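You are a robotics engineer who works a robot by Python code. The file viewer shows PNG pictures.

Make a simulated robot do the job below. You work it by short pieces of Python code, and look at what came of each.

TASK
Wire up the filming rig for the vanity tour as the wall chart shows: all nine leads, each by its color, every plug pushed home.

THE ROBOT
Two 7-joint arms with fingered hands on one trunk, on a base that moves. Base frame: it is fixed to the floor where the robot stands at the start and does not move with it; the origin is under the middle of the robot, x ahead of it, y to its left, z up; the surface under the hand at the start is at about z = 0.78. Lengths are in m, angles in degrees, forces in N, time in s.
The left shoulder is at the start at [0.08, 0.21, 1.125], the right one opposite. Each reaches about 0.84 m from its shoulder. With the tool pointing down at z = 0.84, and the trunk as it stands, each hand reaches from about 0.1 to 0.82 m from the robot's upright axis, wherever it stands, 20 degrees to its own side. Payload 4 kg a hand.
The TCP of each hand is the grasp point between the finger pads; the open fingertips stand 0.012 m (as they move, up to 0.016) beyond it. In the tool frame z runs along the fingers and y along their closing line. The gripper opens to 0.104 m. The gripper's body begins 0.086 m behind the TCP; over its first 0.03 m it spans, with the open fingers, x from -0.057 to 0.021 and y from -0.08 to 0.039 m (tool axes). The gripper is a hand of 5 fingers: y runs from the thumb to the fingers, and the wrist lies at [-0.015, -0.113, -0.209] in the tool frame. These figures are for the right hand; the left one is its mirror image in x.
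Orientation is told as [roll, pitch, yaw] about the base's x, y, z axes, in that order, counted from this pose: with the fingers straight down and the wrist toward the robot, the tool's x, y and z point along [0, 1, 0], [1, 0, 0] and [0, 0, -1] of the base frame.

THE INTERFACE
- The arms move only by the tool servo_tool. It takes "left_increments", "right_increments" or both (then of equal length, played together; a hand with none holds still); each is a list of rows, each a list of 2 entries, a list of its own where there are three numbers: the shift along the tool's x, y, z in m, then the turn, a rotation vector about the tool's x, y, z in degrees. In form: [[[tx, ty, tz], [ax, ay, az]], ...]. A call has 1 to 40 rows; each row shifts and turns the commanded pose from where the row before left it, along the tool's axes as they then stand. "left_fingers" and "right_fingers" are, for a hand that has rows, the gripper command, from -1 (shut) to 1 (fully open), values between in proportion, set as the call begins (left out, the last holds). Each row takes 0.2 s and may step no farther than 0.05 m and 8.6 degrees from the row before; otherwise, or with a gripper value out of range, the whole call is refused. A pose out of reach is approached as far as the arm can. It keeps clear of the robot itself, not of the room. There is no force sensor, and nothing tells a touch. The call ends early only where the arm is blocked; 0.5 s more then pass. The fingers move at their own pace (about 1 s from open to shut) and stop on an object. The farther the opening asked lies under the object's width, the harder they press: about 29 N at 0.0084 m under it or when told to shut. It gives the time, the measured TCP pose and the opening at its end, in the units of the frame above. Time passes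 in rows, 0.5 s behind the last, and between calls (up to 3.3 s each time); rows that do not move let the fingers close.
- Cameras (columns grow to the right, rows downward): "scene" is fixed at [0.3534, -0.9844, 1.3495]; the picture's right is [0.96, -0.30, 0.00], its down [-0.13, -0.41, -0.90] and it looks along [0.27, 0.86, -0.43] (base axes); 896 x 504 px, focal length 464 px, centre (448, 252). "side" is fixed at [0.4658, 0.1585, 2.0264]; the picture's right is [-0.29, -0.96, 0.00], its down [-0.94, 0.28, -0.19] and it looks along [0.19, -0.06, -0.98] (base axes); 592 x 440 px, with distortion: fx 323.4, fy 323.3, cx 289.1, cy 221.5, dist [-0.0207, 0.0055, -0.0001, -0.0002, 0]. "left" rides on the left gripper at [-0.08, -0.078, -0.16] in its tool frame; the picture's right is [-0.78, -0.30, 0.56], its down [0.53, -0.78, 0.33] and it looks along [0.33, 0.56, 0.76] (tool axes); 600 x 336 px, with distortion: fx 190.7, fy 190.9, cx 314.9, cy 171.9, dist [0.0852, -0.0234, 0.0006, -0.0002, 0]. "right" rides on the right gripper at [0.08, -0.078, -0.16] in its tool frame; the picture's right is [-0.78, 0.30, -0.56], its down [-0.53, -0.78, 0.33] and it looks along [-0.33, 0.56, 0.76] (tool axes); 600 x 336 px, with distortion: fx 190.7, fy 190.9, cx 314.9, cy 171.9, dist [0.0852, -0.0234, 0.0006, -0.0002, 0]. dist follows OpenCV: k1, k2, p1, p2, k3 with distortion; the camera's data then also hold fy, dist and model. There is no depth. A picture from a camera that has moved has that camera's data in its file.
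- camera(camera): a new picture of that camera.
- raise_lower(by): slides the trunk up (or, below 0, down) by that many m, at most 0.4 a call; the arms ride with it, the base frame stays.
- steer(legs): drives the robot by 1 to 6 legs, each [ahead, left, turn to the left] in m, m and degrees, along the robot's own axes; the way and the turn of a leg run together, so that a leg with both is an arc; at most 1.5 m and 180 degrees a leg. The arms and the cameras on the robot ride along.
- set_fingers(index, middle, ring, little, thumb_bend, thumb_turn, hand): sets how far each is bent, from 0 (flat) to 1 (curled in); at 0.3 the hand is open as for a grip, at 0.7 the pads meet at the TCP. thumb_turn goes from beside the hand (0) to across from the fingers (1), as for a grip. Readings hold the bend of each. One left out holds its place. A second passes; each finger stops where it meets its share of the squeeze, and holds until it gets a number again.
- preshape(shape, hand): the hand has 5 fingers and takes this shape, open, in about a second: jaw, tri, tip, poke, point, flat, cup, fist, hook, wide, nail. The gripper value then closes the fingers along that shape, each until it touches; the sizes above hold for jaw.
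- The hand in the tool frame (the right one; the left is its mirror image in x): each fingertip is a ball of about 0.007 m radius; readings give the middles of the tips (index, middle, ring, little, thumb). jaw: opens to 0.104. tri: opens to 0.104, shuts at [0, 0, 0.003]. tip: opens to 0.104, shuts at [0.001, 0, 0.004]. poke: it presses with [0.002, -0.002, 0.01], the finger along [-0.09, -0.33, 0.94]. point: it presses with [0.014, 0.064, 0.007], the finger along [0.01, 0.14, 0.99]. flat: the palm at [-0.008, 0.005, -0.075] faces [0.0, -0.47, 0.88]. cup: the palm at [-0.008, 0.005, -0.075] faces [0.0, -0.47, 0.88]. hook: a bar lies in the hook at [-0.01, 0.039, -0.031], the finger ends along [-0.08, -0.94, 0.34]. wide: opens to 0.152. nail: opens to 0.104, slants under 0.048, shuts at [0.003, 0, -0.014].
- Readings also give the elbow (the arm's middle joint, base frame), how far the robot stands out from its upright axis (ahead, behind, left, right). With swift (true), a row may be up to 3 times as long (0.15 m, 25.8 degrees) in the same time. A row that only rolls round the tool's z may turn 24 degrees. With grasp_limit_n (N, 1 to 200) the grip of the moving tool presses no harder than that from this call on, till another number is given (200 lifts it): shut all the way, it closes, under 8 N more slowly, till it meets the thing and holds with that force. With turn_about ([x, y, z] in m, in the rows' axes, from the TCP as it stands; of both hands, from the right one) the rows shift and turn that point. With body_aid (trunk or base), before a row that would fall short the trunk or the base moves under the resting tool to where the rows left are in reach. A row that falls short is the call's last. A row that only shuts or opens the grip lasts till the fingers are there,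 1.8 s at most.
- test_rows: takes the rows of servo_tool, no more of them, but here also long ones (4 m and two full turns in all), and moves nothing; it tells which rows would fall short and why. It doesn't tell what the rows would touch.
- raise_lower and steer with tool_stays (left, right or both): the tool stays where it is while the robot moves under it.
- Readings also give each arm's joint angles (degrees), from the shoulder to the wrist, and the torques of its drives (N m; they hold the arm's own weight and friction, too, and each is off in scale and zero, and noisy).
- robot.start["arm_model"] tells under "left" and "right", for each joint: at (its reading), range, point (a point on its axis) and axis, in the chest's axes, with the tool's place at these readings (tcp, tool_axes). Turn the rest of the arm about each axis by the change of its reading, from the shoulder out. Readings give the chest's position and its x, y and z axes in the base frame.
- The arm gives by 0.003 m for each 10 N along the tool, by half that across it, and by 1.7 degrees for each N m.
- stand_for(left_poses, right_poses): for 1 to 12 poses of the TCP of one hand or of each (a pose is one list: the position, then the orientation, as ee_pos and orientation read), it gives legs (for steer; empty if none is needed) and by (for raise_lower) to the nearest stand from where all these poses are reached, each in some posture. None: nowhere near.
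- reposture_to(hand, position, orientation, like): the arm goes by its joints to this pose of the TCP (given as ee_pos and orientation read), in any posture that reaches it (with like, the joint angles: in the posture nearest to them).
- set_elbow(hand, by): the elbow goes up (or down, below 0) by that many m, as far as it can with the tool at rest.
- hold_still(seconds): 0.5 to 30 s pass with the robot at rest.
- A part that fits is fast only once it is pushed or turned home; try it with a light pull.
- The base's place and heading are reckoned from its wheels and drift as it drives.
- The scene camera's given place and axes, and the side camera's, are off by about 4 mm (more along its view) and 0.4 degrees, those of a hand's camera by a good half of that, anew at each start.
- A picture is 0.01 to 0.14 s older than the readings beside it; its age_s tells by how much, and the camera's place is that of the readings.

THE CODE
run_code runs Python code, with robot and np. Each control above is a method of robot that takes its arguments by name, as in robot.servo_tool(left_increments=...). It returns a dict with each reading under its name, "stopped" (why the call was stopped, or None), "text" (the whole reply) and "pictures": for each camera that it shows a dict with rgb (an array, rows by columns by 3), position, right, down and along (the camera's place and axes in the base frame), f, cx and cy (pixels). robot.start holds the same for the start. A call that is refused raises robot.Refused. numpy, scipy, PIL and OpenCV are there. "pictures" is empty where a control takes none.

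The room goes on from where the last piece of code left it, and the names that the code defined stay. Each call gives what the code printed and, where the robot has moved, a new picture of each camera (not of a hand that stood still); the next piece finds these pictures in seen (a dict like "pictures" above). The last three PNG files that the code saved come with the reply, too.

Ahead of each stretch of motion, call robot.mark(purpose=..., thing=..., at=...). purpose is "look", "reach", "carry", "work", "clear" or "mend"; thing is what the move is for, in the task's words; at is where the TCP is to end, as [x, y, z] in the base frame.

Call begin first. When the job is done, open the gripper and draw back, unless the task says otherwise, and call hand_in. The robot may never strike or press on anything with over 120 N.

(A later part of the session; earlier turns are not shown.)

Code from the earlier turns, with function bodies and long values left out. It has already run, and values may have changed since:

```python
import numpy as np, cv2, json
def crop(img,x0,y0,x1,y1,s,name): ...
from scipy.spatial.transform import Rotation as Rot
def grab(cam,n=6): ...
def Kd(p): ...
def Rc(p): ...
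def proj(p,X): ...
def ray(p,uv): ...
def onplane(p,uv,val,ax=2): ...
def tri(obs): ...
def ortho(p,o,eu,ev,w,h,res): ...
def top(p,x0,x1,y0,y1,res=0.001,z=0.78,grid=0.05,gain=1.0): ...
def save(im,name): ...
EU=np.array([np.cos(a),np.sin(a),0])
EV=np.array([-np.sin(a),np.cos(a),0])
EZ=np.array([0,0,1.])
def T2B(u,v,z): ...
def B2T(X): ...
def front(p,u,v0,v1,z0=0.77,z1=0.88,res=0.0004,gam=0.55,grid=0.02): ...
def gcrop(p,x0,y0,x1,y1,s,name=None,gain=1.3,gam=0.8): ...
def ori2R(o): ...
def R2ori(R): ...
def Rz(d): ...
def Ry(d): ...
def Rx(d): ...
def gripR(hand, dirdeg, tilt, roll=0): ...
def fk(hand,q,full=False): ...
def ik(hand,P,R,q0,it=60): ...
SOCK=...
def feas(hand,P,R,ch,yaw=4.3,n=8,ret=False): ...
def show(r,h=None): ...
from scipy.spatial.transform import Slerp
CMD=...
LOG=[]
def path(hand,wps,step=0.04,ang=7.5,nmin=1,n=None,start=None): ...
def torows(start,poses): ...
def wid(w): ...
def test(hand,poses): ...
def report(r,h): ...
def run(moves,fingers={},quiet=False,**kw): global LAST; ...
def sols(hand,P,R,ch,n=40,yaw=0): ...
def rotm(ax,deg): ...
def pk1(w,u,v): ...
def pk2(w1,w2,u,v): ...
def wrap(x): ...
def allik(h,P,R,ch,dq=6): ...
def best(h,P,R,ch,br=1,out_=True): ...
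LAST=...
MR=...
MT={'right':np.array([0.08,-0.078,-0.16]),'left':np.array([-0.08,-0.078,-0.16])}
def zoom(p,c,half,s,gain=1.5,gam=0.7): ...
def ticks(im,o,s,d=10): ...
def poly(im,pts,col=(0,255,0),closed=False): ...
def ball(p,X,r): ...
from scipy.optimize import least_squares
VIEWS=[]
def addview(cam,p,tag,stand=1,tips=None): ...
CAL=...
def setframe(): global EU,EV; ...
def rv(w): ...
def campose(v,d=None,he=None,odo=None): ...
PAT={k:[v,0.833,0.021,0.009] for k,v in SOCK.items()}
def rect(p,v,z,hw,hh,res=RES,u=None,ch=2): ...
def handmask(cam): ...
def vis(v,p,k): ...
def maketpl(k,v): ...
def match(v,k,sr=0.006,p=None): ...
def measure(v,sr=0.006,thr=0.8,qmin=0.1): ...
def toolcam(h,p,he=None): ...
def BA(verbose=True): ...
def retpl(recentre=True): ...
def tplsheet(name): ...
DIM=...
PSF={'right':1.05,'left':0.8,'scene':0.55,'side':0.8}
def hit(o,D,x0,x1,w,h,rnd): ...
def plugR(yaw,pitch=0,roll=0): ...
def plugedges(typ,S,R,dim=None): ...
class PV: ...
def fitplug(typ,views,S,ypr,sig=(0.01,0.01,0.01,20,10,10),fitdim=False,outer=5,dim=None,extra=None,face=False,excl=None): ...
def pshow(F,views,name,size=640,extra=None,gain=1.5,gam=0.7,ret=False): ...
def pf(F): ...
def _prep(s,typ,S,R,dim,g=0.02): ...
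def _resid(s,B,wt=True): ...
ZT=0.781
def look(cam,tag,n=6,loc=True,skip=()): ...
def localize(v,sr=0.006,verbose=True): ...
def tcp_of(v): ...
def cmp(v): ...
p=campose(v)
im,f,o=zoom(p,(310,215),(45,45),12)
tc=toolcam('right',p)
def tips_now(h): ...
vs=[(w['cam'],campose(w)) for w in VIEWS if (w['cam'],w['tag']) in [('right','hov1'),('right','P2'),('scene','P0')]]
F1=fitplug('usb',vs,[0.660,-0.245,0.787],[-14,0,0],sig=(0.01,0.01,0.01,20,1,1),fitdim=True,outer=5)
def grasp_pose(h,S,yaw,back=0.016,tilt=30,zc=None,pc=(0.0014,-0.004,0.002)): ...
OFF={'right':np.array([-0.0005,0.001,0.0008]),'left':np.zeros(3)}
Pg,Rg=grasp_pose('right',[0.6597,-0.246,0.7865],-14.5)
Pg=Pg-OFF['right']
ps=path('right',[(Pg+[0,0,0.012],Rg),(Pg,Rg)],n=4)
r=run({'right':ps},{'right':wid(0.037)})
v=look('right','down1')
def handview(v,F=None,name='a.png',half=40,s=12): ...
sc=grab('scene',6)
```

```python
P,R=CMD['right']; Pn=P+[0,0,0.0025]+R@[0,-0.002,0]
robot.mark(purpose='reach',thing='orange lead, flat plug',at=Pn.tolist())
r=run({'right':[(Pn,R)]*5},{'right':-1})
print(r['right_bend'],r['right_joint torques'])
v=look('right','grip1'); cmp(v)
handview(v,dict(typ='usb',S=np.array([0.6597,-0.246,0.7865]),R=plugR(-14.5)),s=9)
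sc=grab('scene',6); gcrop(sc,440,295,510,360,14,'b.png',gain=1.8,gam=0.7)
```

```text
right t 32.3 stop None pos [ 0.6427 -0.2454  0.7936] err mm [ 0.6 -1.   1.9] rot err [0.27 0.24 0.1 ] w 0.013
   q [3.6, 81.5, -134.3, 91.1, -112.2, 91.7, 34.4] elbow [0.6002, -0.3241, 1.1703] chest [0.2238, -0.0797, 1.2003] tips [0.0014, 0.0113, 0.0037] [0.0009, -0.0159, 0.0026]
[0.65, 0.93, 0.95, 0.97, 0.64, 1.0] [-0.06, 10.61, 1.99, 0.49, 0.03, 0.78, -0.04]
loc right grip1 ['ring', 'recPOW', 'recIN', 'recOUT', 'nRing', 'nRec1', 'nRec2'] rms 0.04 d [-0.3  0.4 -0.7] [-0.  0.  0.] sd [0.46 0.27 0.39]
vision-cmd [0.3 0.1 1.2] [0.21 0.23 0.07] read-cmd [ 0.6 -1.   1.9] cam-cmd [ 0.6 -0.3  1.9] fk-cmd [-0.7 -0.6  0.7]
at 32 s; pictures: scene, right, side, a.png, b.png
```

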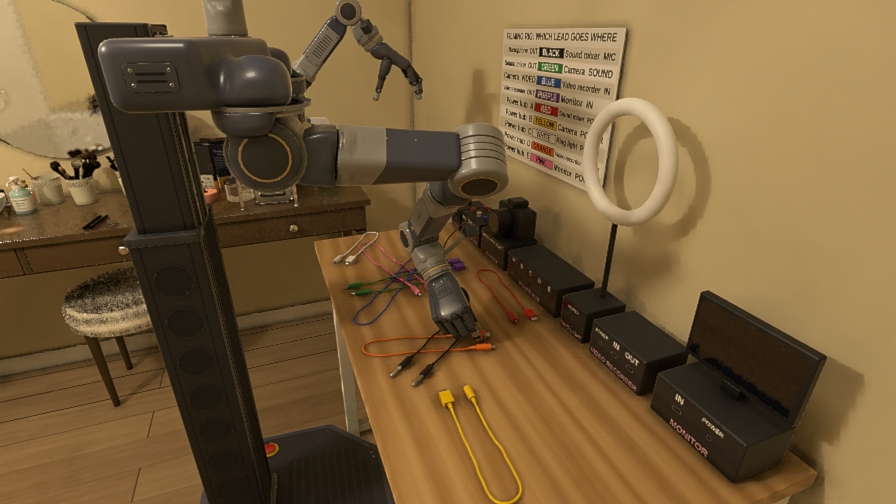

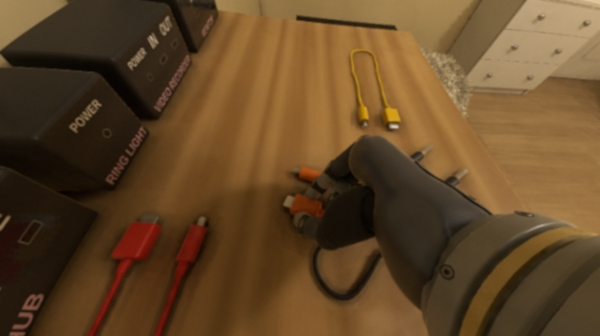

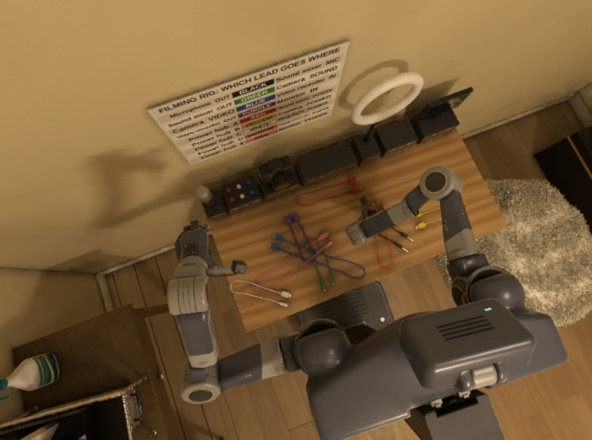

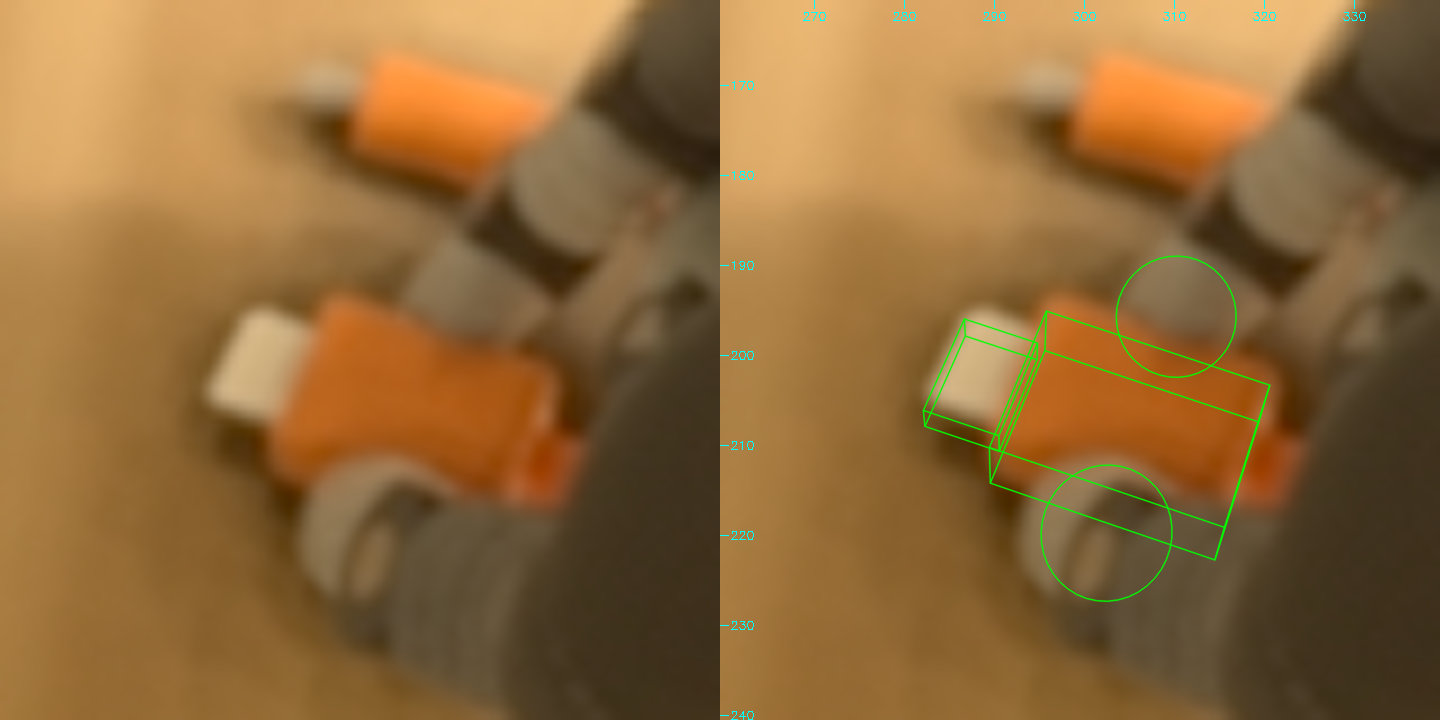

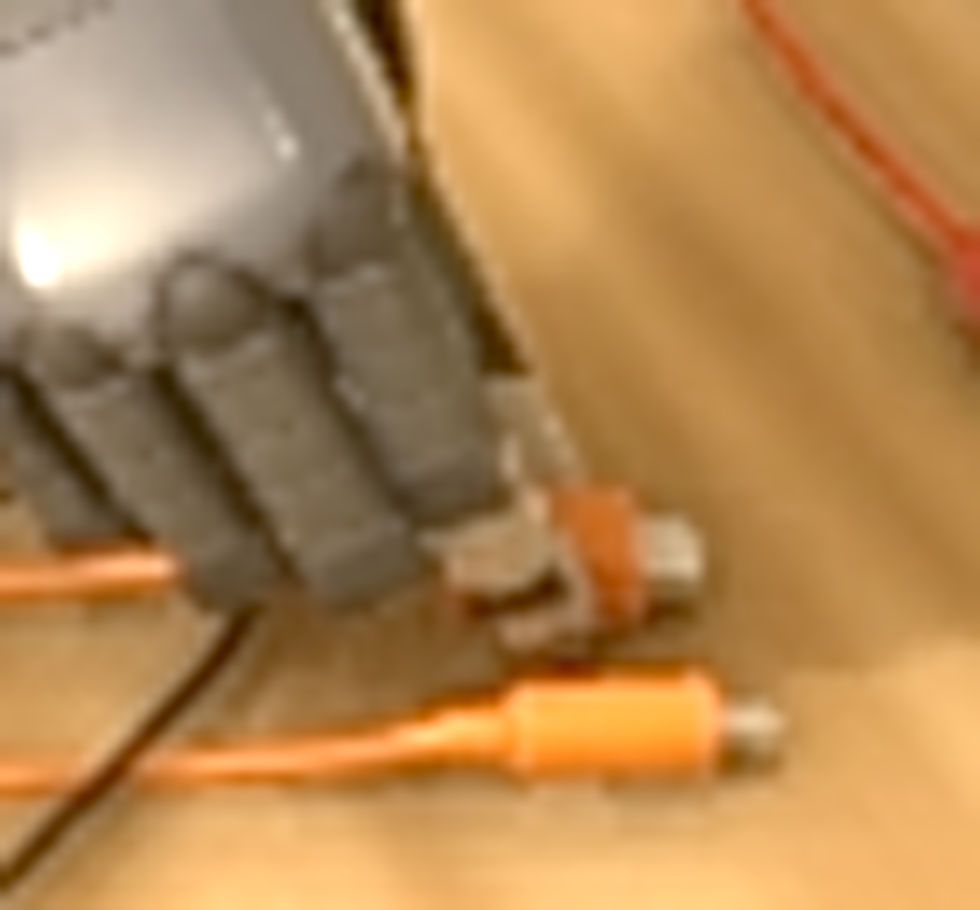

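```python
STYP={'mic':'j63','mixMIC':'j63','mixOUT':'j35','camSND':'j35','camVID':'hdmi','recIN':'hdmi','recOUT':'hdmi','monIN':'hdmi'}
for k in 'ABCDE': STYP[k]='usb'
for k in ['mixPOW','camPOW','ring','recPOW','monPOW']: STYP[k]='dc'
SC={k:np.array([PAT[k][0],PAT[k][1]-0.0208]) for k in SOCK}
SC['camVID'][0]=-0.021; SC['camPOW'][0]=0.019; SC['camSND'][0]=0.059
def sockimg(v,k,hw=0.016,z0=-0.009,z1=0.028,res=0.0001,gain=3.0):
    p=campose(v); im=rect(p,SC[k][0],SC[k][1]+(z0+z1)/2,hw,(z1-z0)/2,res,ch=None); im=(255*np.clip(im/255*gain,0,1)**0.8).astype(np.uint8).copy()
    cx=im.shape[1]//2; cy=int(round(z1/res))
    for d in range(-15,16,5):
        cv2.line(im,(cx+int(d*1e-3/res),im.shape[0]-8),(cx+int(d*1e-3/res),im.shape[0]),(0,255,255))
        if abs(d)<10: cv2.line(im,(0,cy+int(d*1e-3/res)),(8,cy+int(d*1e-3/res)),(0,255,255))
    cv2.drawMarker(im,(cx,cy),(0,255,0),0,9,1); cv2.putText(im,k+' '+v['cam'][0]+v['tag'],(3,12),0,0.45,(0,255,255),1); return im
V={(v['cam'],v['tag']):v for v in VIEWS}
save(np.vstack([np.hstack([sockimg(V['right','P2'],'D'),sockimg(V['right','P2'],'E'),sockimg(V['right','hov1'],'D'),sockimg(V['right','hov1'],'E')]),np.hstack([sockimg(V['right','grip1'],k) for k in ['ring','recPOW','recIN','recOUT']]),np.hstack([sockimg(V['scene','P0'],k) for k in ['recIN','recOUT','monIN','monPOW']])]),'a.png')
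HOLD={}
def sethold(h,v,typ,S,R):
    P,Rt=tcp_of(v); HOLD[h]=dict(typ=typ,S=Rt.T@(np.array(S)-P),R=Rt.T@R)
sethold('right',VIEWS[-1],'usb',[0.6595,-0.2472,0.7872],plugR(-14)); print(HOLD)
def sockX(k): return T2B(CAL['uf'],*SC[k])
def pose_for(h,k,gap,dv=0,dz=0,roll=0,yaw=0,pitch=0):
    """TCP pose that puts the held plug's tip gap in front of socket k"""
    H=HOLD[h]; Rp=plugR(CAL['ang']+yaw,pitch,roll); Rt=Rp@H['R'].T
    tip=sockX(k)-gap*EU+dv*EV+dz*EZ; S=tip-Rp[:,0]*DIM[H['typ']][3]
    return S-Rt@H['S']-OFF[h],Rt
P,R=CMD['right']; tgt=pose_for('right','D',0.02)
ps=path('right',[(P+[0.008,0.002,0.025],R),((P+tgt[0])/2+[0,0,0.03],Slerp([0,1],Rot.from_matrix([R,tgt[1]]))(0.55).as_matrix()),tgt],step=0.025)
print(len(ps),tgt[0],test('right',ps)[:100])
robot.mark(purpose='carry',thing='orange lead, flat plug to power hub D',at=tgt[0].tolist())
r=run({'right':ps})
v=look('right','D20'); cmp(v)
def heldpose(v):
    P,Rt=tcp_of(v); H=HOLD[v['cam']]; return dict(typ=H['typ'],S=P+Rt@H['S'],R=Rt@H['R'],dim=np.array(DIM[H['typ']]))
vsn=addview('scene',grab('scene',6),'D20'); localize(vsn)
pshow(heldpose(v),[('right',campose(v)),('scene',campose(vsn))],'b.png',600)
```

```text
{'right': {'typ': 'usb', 'S': array([ 0.0122, -0.0014,  0.0136]), 'R': array([[ 0.8684, -0.0078,  0.4959],
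       [-0.0076, -1.    , -0.0025],
       [ 0.4959, -0.0016, -0.8684]])}}
9 [ 0.7783 -0.1643  0.8229] every row is in reach
right fingertips at the last pose, as now bent (base frame): [[0.782, -0.176, 
right t 34.8 stop None pos [ 0.7771 -0.1648  0.8222] err mm [-1.2 -0.5 -0.7] rot err [-0.33 -0.2  -0.23] w 0.0147
   q [-3.1, 84.3, -128.1, 70.8, -118.1, 84.9, 3.8] elbow [0.5999, -0.2918, 1.184] chest [0.2247, -0.0813, 1.1998] tips [0.0004, 0.0127, 0.0043] [0.0015, -0.0164, 0.0027]
loc right D20 ['B', 'D', 'E', 'ring', 'nHub2'] rms 0.12 d [-0.1 -0.4 -1.6] [ 0.04  0.01 -0.11] sd [0.29 0.26 0.28]
vision-cmd [-1.3 -0.3 -0.7] [-0.22 -0.    0.18] read-cmd [-1.2 -0.5 -0.7] cam-cmd [-1.  0.  1.] fk-cmd [-2.1 -2.6 -0.3]
loc scene D20 ['B', 'C', 'D', 'E', 'ring', 'recPOW', 'recIN', 'recOUT', 'monIN', 'monPOW', 'nRec2', 'nMon'] rms 0.07 d [-0. -0.  0.] [-0.   -0.01  0.01] sd [0.81 0.42 0.8 ]
at 35 s; pictures: scene, right, side, a.png, b.png
```

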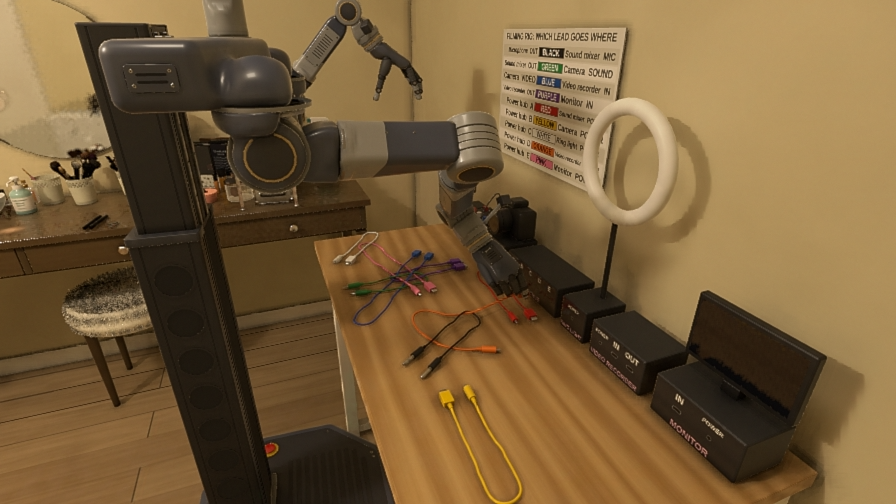

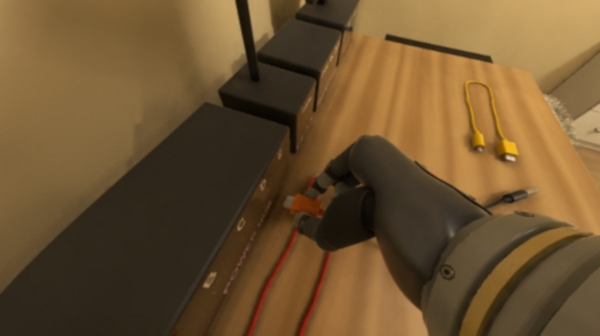

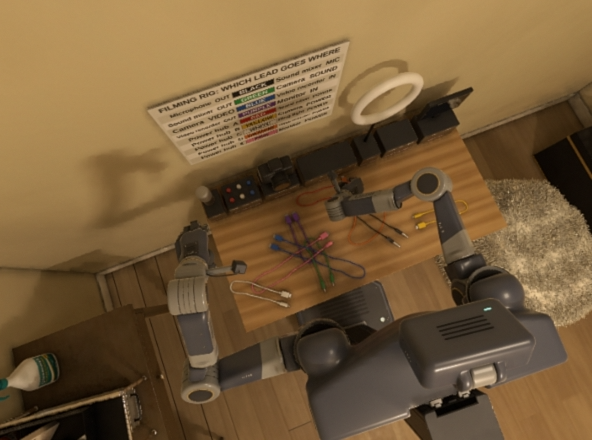

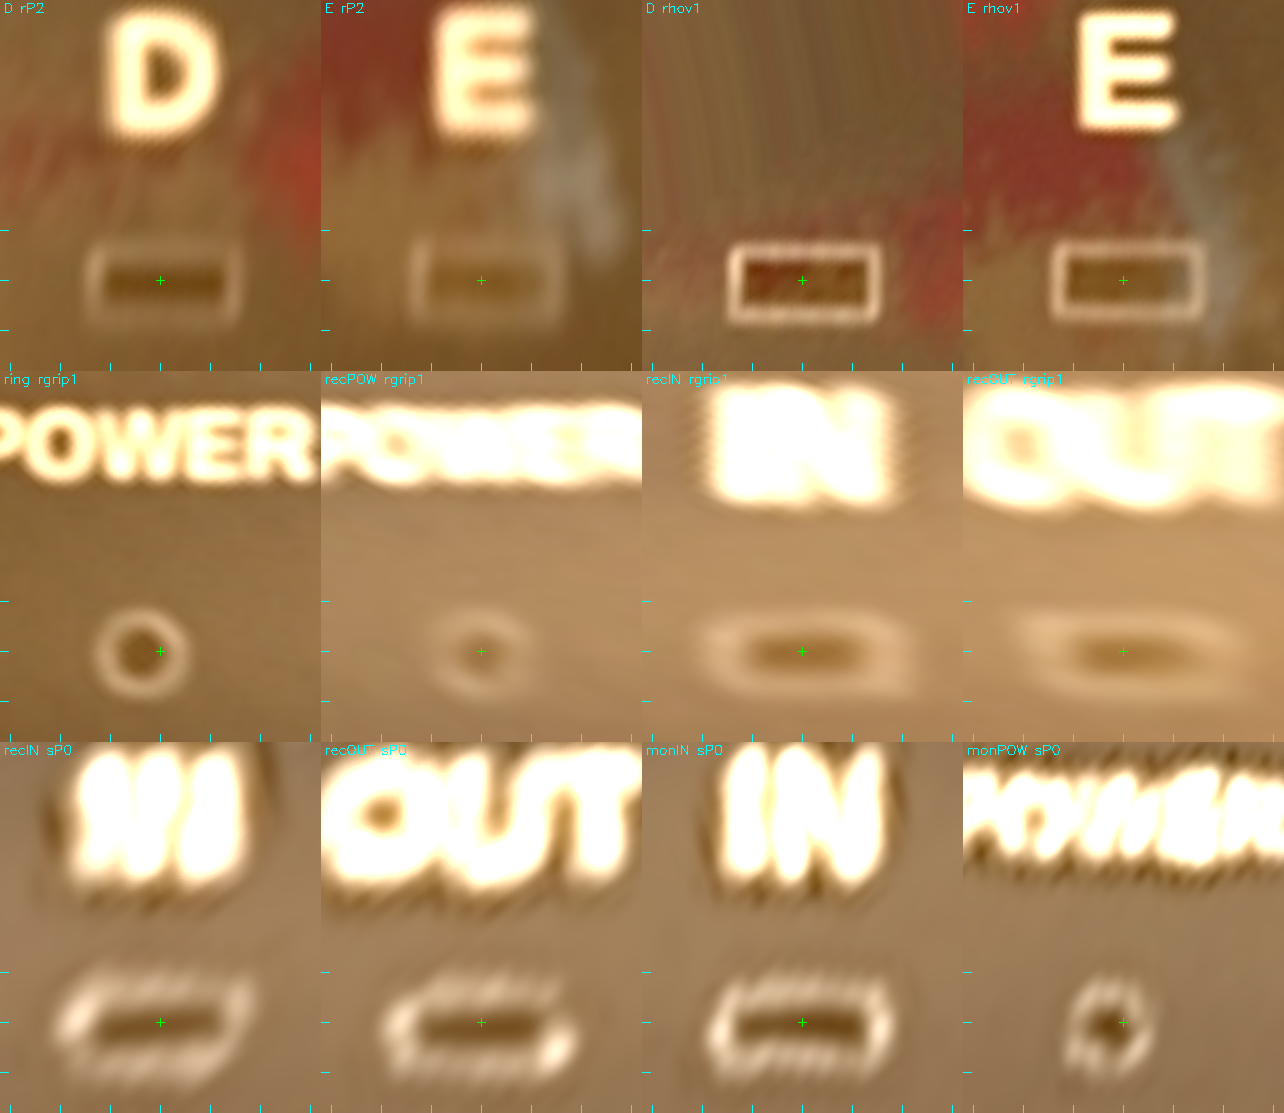

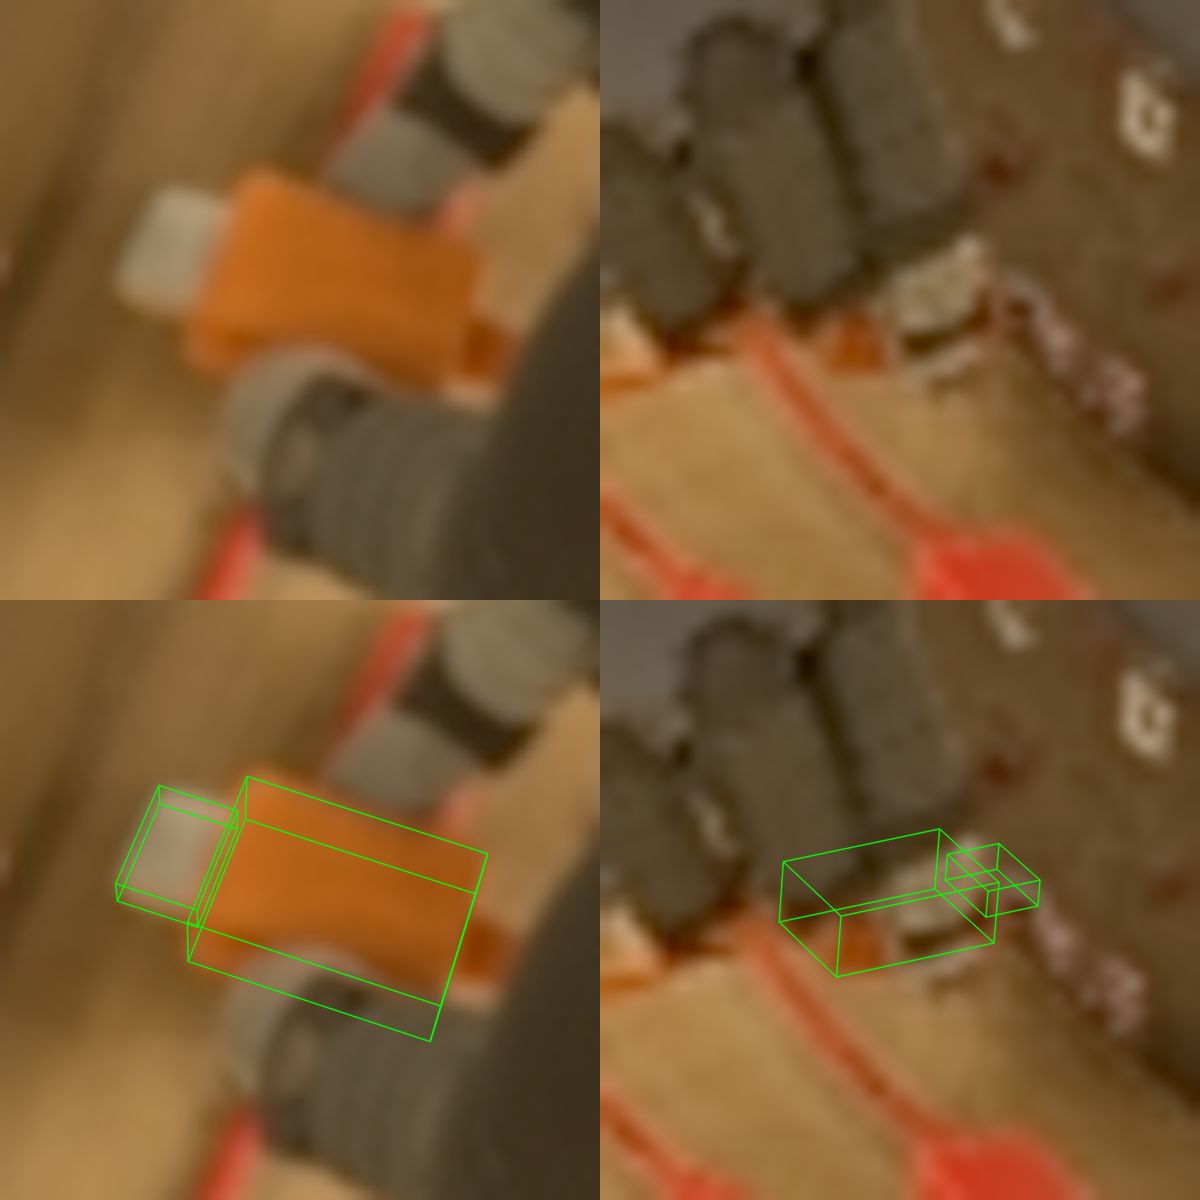

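```python
RIM={'usb':(0.0140,0.0065),'hdmi':(0.0165,0.0068),'dc':(0.0075,),'j35':(0.0056,),'j63':(0.0084,)}
def rimfit(v,k,sr=0.004):
    p=campose(v); typ=STYP[k]; rm=RIM[typ]; hw=rm[0]/2+0.004; hh=rm[-1]/2+0.004; res=0.0002
    c=sockX(k); uv0=proj(p,c)[0]; H,W=p['rgb'].shape[:2]
    uvc=proj(p,[c+a_*(hw+0.001)*EV+b_*(hh+0.001)*EZ for a_ in(-1,1) for b_ in(-1,1)])
    if (uvc<1).any() or (uvc[:,0]>W-2).any() or (uvc[:,1]>H-2).any(): return None
    J=(proj(p,[c-EV*res,c-EZ*res])-uv0).T; Ji=np.linalg.inv(J); Cv=Ji@Ji.T*PSF[v['cam']]**2*1.1+np.eye(2)*0.5
    n=int(sr/res); im=rect(p,*SC[k],hw+n*res,hh+n*res,res); w=(im.shape[1]-1)//2-n; h=(im.shape[0]-1)//2-n
    X,Z=np.meshgrid(np.arange(-w-30,w+31)*res,np.arange(-h-30,h+31)*res)
    sd=np.hypot(X,Z)-rm[0]/2 if len(rm)==1 else np.maximum(np.abs(X)-rm[0]/2,np.abs(Z)-rm[1]/2)
    t=np.clip((0.0006-np.abs(sd))/res+0.5,0,1)-0.12*(sd<0)
    g=np.stack(np.meshgrid(np.arange(-30,31),np.arange(-30,31)),-1); K=np.exp(-0.5*np.einsum('ijk,kl,ijl->ij',g,np.linalg.inv(Cv),g))
    t=cv2.filter2D(t,-1,K/K.sum())[30:-30,30:-30].astype(np.float32)
    s=cv2.matchTemplate(im,t,cv2.TM_CCOEFF_NORMED); i,j=np.unravel_index(s.argmax(),s.shape)
    return np.array([SC[k][0]-(j-n)*res,SC[k][1]-(i-n)*res]),s[i,j],np.linalg.svd(J)[1][1]/res*1e-3
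def sockets(ks=None,upd=True,thr=0.7):
    for k in ks or SOCK:
        o=[]
        for v in VIEWS:
            p=campose(v); Y=Rc(p)@(sockX(k)-p['position'])
            if Y[2]<0.05 or np.hypot(Y[0],Y[1])/Y[2]>1.8 or not v['obs']: continue
            m=rimfit(v,k)
            if m and m[1]>thr and m[2]>0.2: o.append((v['cam'][0]+v['tag'],)+m)
        if o:
            w=np.array([(x[3]**2)/(1.02-x[2]) for x in o]); c=(np.array([x[1] for x in o])*w[:,None]).sum(0)/w.sum()
            print(k,np.round(c,4),[(x[0],np.round((x[1]-c)*1e3,1).tolist(),round(float(x[2]),2),round(float(x[3]),2)) for x in o])
            if upd: SC[k]=c
VIEWS.remove(vsn) if any(x is vsn for x in VIEWS) and False else None
VIEWS[:]=[x for x in VIEWS if x is not vsn]
sockets()
v=VIEWS[-1]; Pv,Rv=tcp_of(v); OFF['right']=Pv-CMD['right'][0]
tgt=pose_for('right','D',0.003)
robot.mark(purpose='carry',thing='orange lead, flat plug to power hub D',at=tgt[0].tolist())
r=run({'right':path('right',[tgt],n=3)})
v=look('right','D3'); cmp(v)
def rimpoly(k):
    rm=RIM[STYP[k]]; t=np.linspace(0,2*np.pi,25)
    q=np.c_[np.cos(t),np.sin(t)]*rm[0]/2 if len(rm)==1 else np.array([[1,1],[1,-1],[-1,-1],[-1,1],[1,1]])*np.array(rm)/2
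    return sockX(k)+q[:,:1]*EV+q[:,1:]*EZ
def rel(F,k):
    t=F['S']+F['R'][:,0]*DIM[F['typ']][3]; e=Rot.from_matrix(Rz(-CAL['ang'])@F['R']).as_euler('ZYX',degrees=True)
    d=B2T(t-sockX(k))*1e3; print('tip-socket (u,v,z) mm',np.round(d,2),'yaw,pitch,roll',np.round([e[0],-e[1],e[2]],1)); return d
F=heldpose(v); rel(F,'D')
pshow(F,[('right',campose(v))],'b.png',700,extra=[rimpoly('D')],gain=2.2)
```

```text
mic [0.2837 0.8184] [('lP0', [0.0, -0.0], 0.77, 0.23)]
mixOUT [0.1686 0.8179] [('lP0', [0.0, -0.0], 0.85, 0.24)]
mixPOW [0.1283 0.8179] [('lP0', [-0.2, 0.4], 0.87, 0.24), ('lP1', [0.2, -0.6], 0.88, 0.2)]
camSND [0.0584 0.8185] [('lP0', [-0.0, 0.0], 0.94, 0.24)]
camPOW [0.0189 0.8177] [('rP0', [0.1, 0.1], 0.85, 0.32), ('rP1', [-0.1, -0.1], 0.81, 0.32)]
camVID [-0.0211  0.8175] [('rP0', [0.1, 0.0], 0.79, 0.31), ('rP1', [-0.1, 0.0], 0.84, 0.32)]
B [-0.1413  0.8179] [('rD20', [0.0, 0.0], 0.84, 0.4)]
D [-0.2211  0.8175] [('rP2', [0.0, -0.0], 0.85, 0.71)]
E [-0.2614  0.8177] [('rhov1', [0.0, 0.0], 0.82, 1.19), ('rdown1', [0.0, 0.0], 0.79, 1.4), ('rgrip1', [0.0, 0.0], 0.8, 1.4)]
ring [-0.3517  0.8176] [('rP0', [-0.4, -0.9], 0.91, 0.25), ('rP1', [-0.2, -0.5], 0.87, 0.24), ('rP2', [0.0, 0.1], 0.8, 0.51), ('sP0', [-0.2, 0.3], 0.89, 0.27), ('rhov1', [0.0, -0.1], 0.9, 0.86), ('rdown1', [0.0, 0.1], 0.92, 0.99), ('rgrip1', [0.0, 0.1], 0.93, 0.98)]
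recPOW [-0.4422  0.8177] [('rP0', [-0.1, -0.4], 0.91, 0.22), ('rP1', [-0.5, 0.4], 0.97, 0.21), ('rP2', [0.1, -0.0], 0.81, 0.35), ('sP0', [0.5, 0.2], 0.8, 0.31), ('rhov1', [-0.1, -0.0], 0.8, 0.5), ('rdown1', [0.1, -0.0], 0.84, 0.56), ('rgrip1', [-0.1, -0.0], 0.83, 0.56)]
recIN [-0.4821  0.8177] [('rP2', [-0.1, 0.0], 0.76, 0.3), ('sP0', [0.7, -0.2], 0.83, 0.33), ('rhov1', [-0.1, 0.0], 0.85, 0.41), ('rdown1', [-0.1, 0.0], 0.8, 0.45), ('rgrip1', [-0.3, 0.0], 0.78, 0.45)]
recOUT [-0.5222  0.8176] [('rP2', [-0.9, -0.2], 0.78, 0.26), ('sP0', [0.7, -0.2], 0.85, 0.35), ('rhov1', [-0.1, 0.2], 0.79, 0.34), ('rdown1', [-0.3, 0.0], 0.82, 0.37), ('rgrip1', [-0.1, 0.0], 0.8, 0.37)]
monIN [-0.627   0.8174] [('sP0', [0.2, -0.1], 0.85, 0.42), ('rdown1', [-0.2, 0.1], 0.82, 0.24), ('rgrip1', [-0.6, 0.3], 0.74, 0.24)]
monPOW [-0.6866  0.8173] [('sP0', [0.0, 0.0], 0.87, 0.46)]
right t 36.0 stop None pos [ 0.7956 -0.1619  0.8233] err mm [-0.5  0.2 -0.6] rot err [-0.24  0.01  0.07] w 0.0147
   q [-4.0, 84.1, -127.8, 66.5, -117.7, 83.4, 0.3] elbow [0.6015, -0.2868, 1.1801] chest [0.2248, -0.0811, 1.1998] tips [0.0004, 0.0127, 0.0043] [0.0015, -0.0164, 0.0027]
loc right D3 ['B', 'C', 'E'] rms 0.08 d [ 0.4 -1.4  0.5] [-0.03 -0.01 -0.11] sd [0.29 0.28 0.32]
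vision-cmd [-1.2  0.4 -0.4] [-0.27  0.    0.13] read-cmd [-0.5  0.2 -0.6] cam-cmd [-1.6  2.  -0.9] fk-cmd [-1.2 -1.4  0.4]
tip-socket (u,v,z) mm [-2.9   0.75  0.22] yaw,pitch,roll [ 0.1 -0.  -0.3]
at 36 s; pictures: scene, right, side, b.png
```

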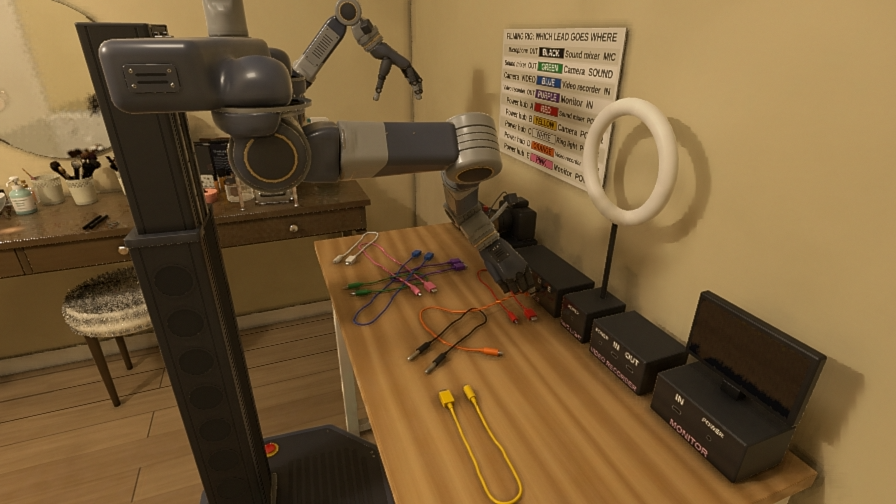

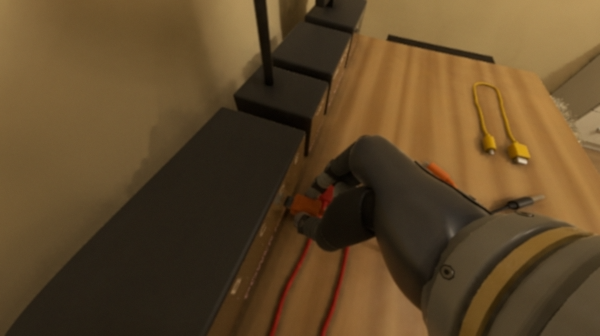

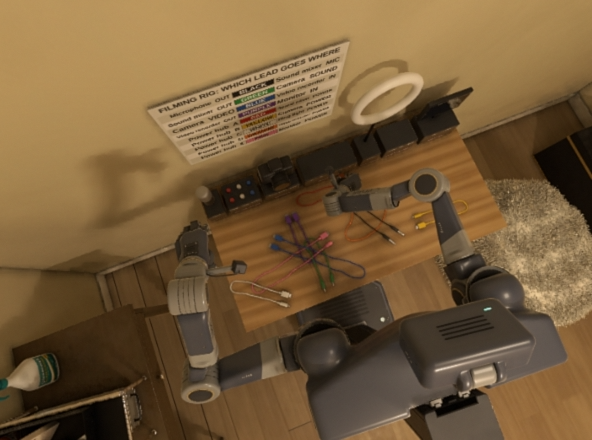

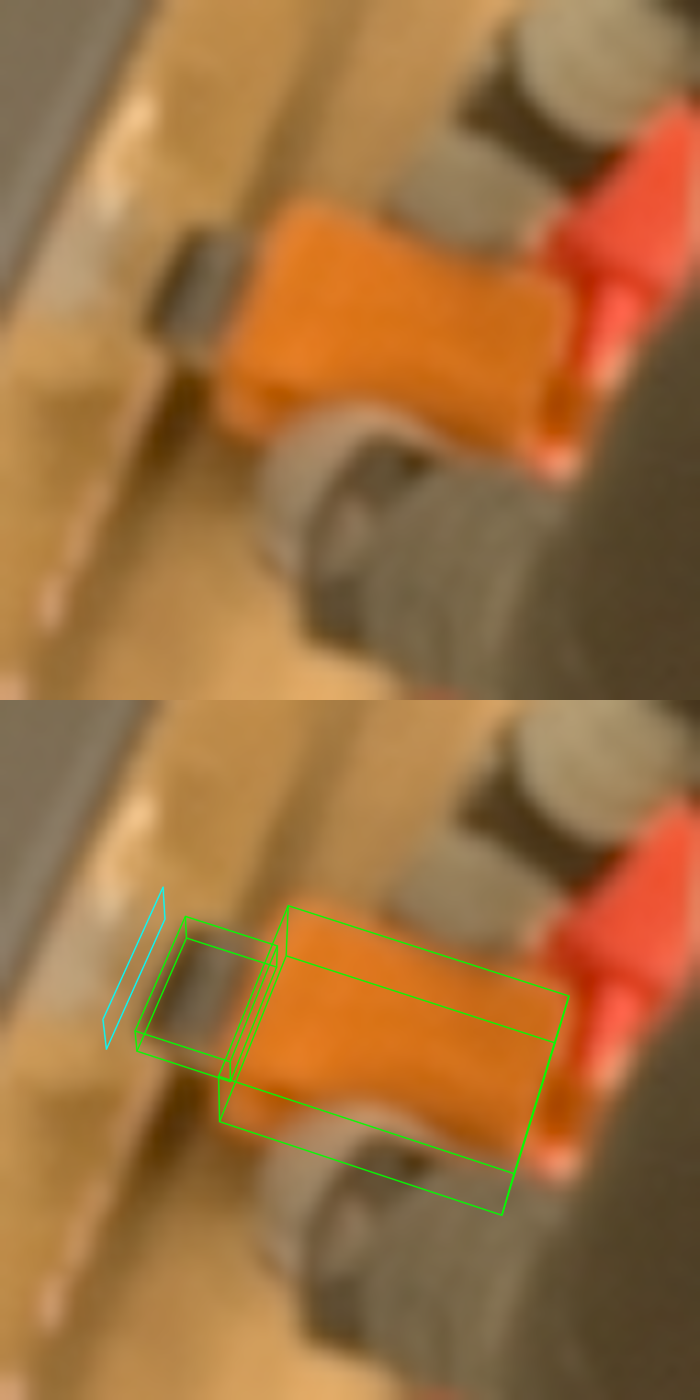

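```python
V={(v['cam'],v['tag']):v for v in VIEWS}
save(np.vstack([front(campose(V[k]),CAL['uf'],-0.41,-0.2,z0=0.775,z1=0.86,res=0.00025,grid=0.01) for k in [('right','P2'),('right','hov1'),('right','grip1')]]),'a.png')
vs=[(k[0],campose(V[k])) for k in [('right','P1'),('right','P2'),('right','grip1'),('scene','P0')]]
F3=fitplug('usb',vs,[0.782,-0.217,0.787],[-90,0,0],sig=(0.01,0.01,0.01,20,0,0),fitdim=True,outer=5); pf(F3)
F4=fitplug('dc',vs,[0.741,-0.217,0.787],[-90,0,0],sig=(0.01,0.01,0.01,20,0,0),fitdim=True,outer=5); pf(F4)
pshow(F3,vs,'b.png',400); pshow(F4,vs,'c.png',400)
```

```text
usb S [ 0.7828 -0.2178  0.786 ] ypr [-89.9   0.    0. ] dim [26.9 19.4  8.5  9.1 10.8  3.2] sd [0.21 0.11 0.31] [0.3 0.  0. ] [np.float64(8.8), np.float64(6.1), np.float64(8.2), np.float64(18.1)]
dc S [ 0.7404 -0.2176  0.7867] ypr [-90.5   0.    0. ] dim [27.4 12.5 12.5  8.7  4.8  4.8] sd [0.2  0.16 0.42] [0.3 0.  0. ] [np.float64(9.9), np.float64(12.0), np.float64(8.0), np.float64(14.9)]
at 36 s; pictures: a.png, b.png, c.png
```

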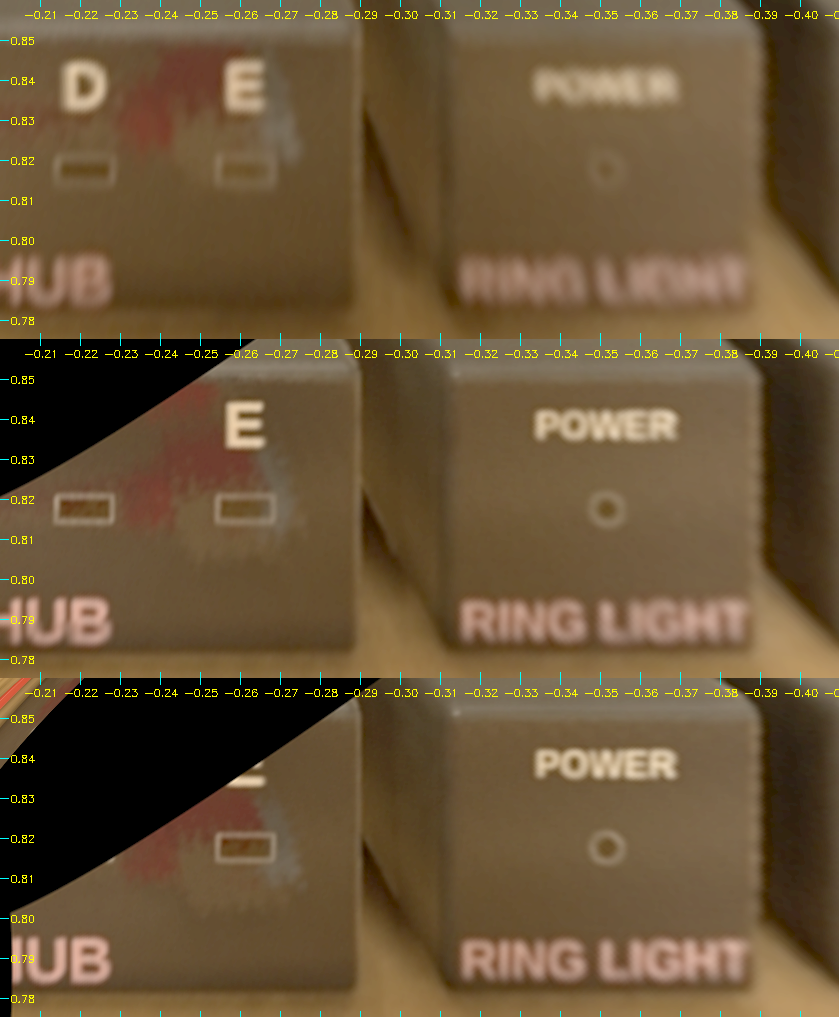

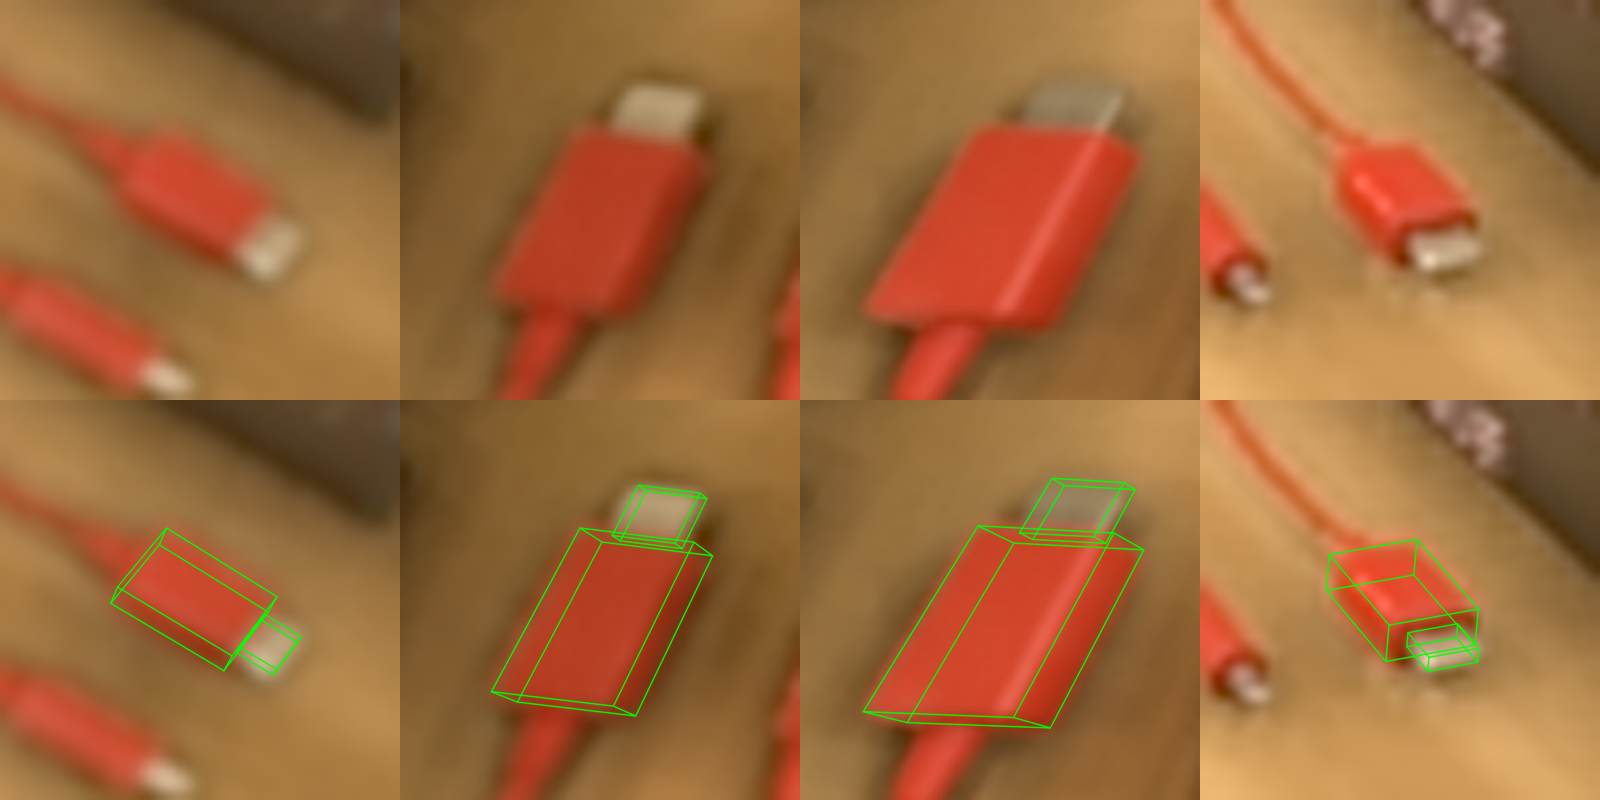

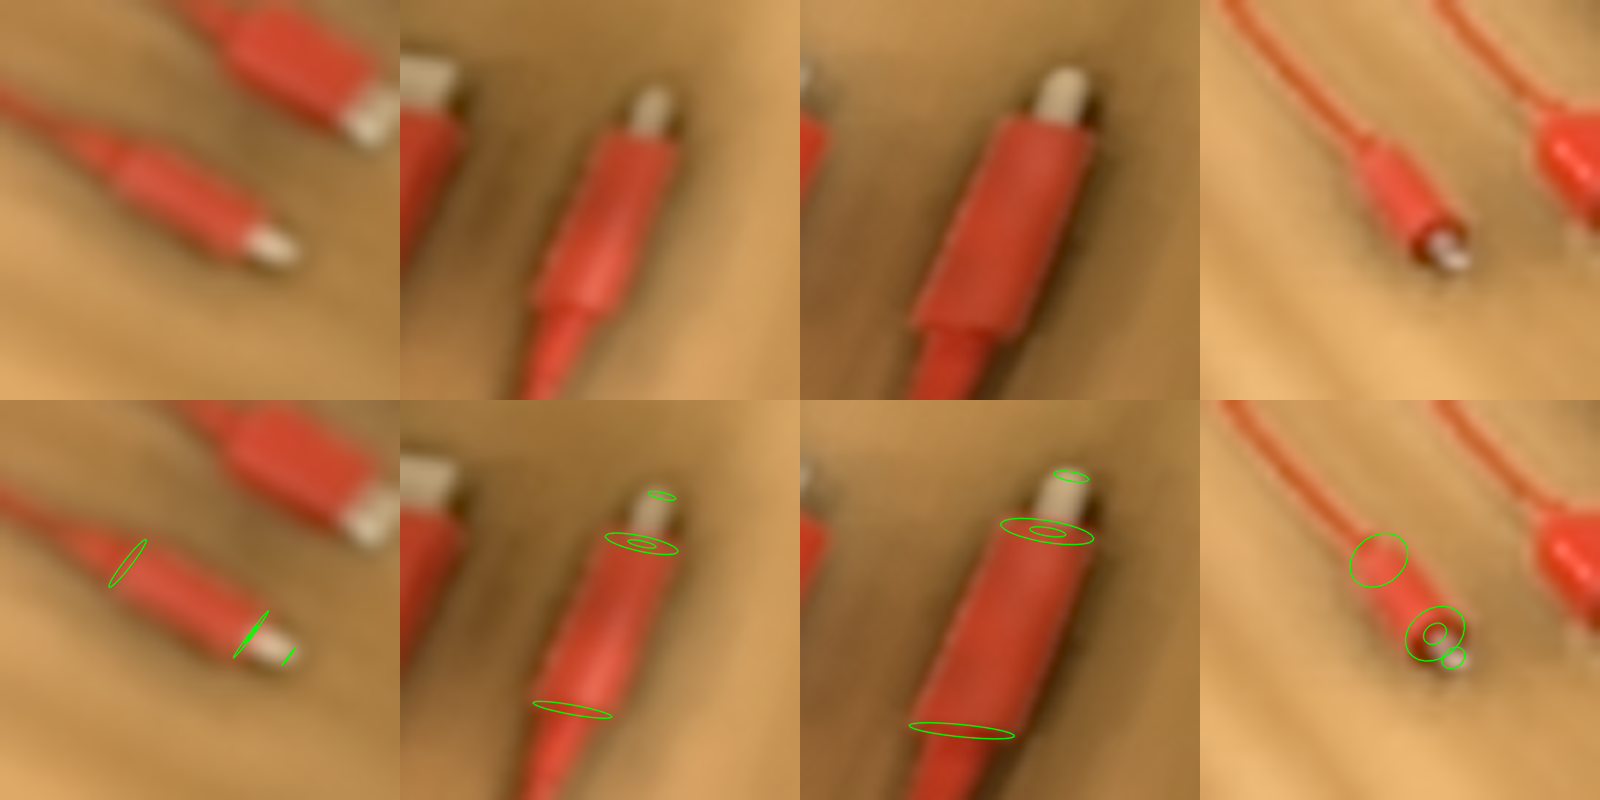

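```python
ZT=0.782
def nudge(h,du=0,dv=0,dz=0): 
    P,R=CMD[h]; return P+(du*EU+dv*EV+dz*EZ)*1e-3,R
robot.mark(purpose='work',thing='orange lead, flat plug into power hub D',at=nudge('right',12,-0.7,-0.2)[0].tolist())
r=run({'right':[nudge('right',1.5,-0.7,-0.2),nudge('right',3,-0.7,-0.2),nudge('right',4.7,-0.7,-0.2),nudge('right',6.5,-0.7,-0.2)]})
print(LOG[-2][1]['right_joint torques'],r['right_joint torques'])
v=look('right','Din1'); cmp(v)
F=heldpose(v); rel(F,'D')
pshow(F,[('right',campose(v))],'b.png',700,extra=[rimpoly('D')],gain=2.2)
```

```text
right t 37.5 stop None pos [ 0.8005 -0.1621  0.8241] err mm [-2.1  0.2  0.4] rot err [-0.24  0.01  0.27] w 0.0145
   q [-4.2, 84.0, -127.7, 65.1, -117.5, 82.9, -1.0] elbow [0.6049, -0.2876, 1.1797] chest [0.2233, -0.0812, 1.2002] tips [0.001, 0.0122, 0.003] [0.0006, -0.015, 0.0026]
[-0.41, 14.5, 3.1, -0.61, -0.61, 0.66, 0.06] [-0.18, 15.6, 2.69, -2.26, -1.2, 0.48, 0.17]
loc right Din1 ['B', 'C'] rms 0.02 d [-0.2  0.5 -0.2] [ 0.02  0.01 -0.01] sd [0.3  0.29 0.5 ]
vision-cmd [-1.7  0.3  1.3] [-0.22  0.01  0.18] read-cmd [-2.1  0.2  0.4] cam-cmd [-1.4 -0.2  1.6] fk-cmd [-3.4 -1.1  1.6]
tip-socket (u,v,z) mm [ 3.14 -0.03  1.74] yaw,pitch,roll [ 0.2 -0.  -0.2]
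at 37 s; pictures: scene, right, side, b.png
```

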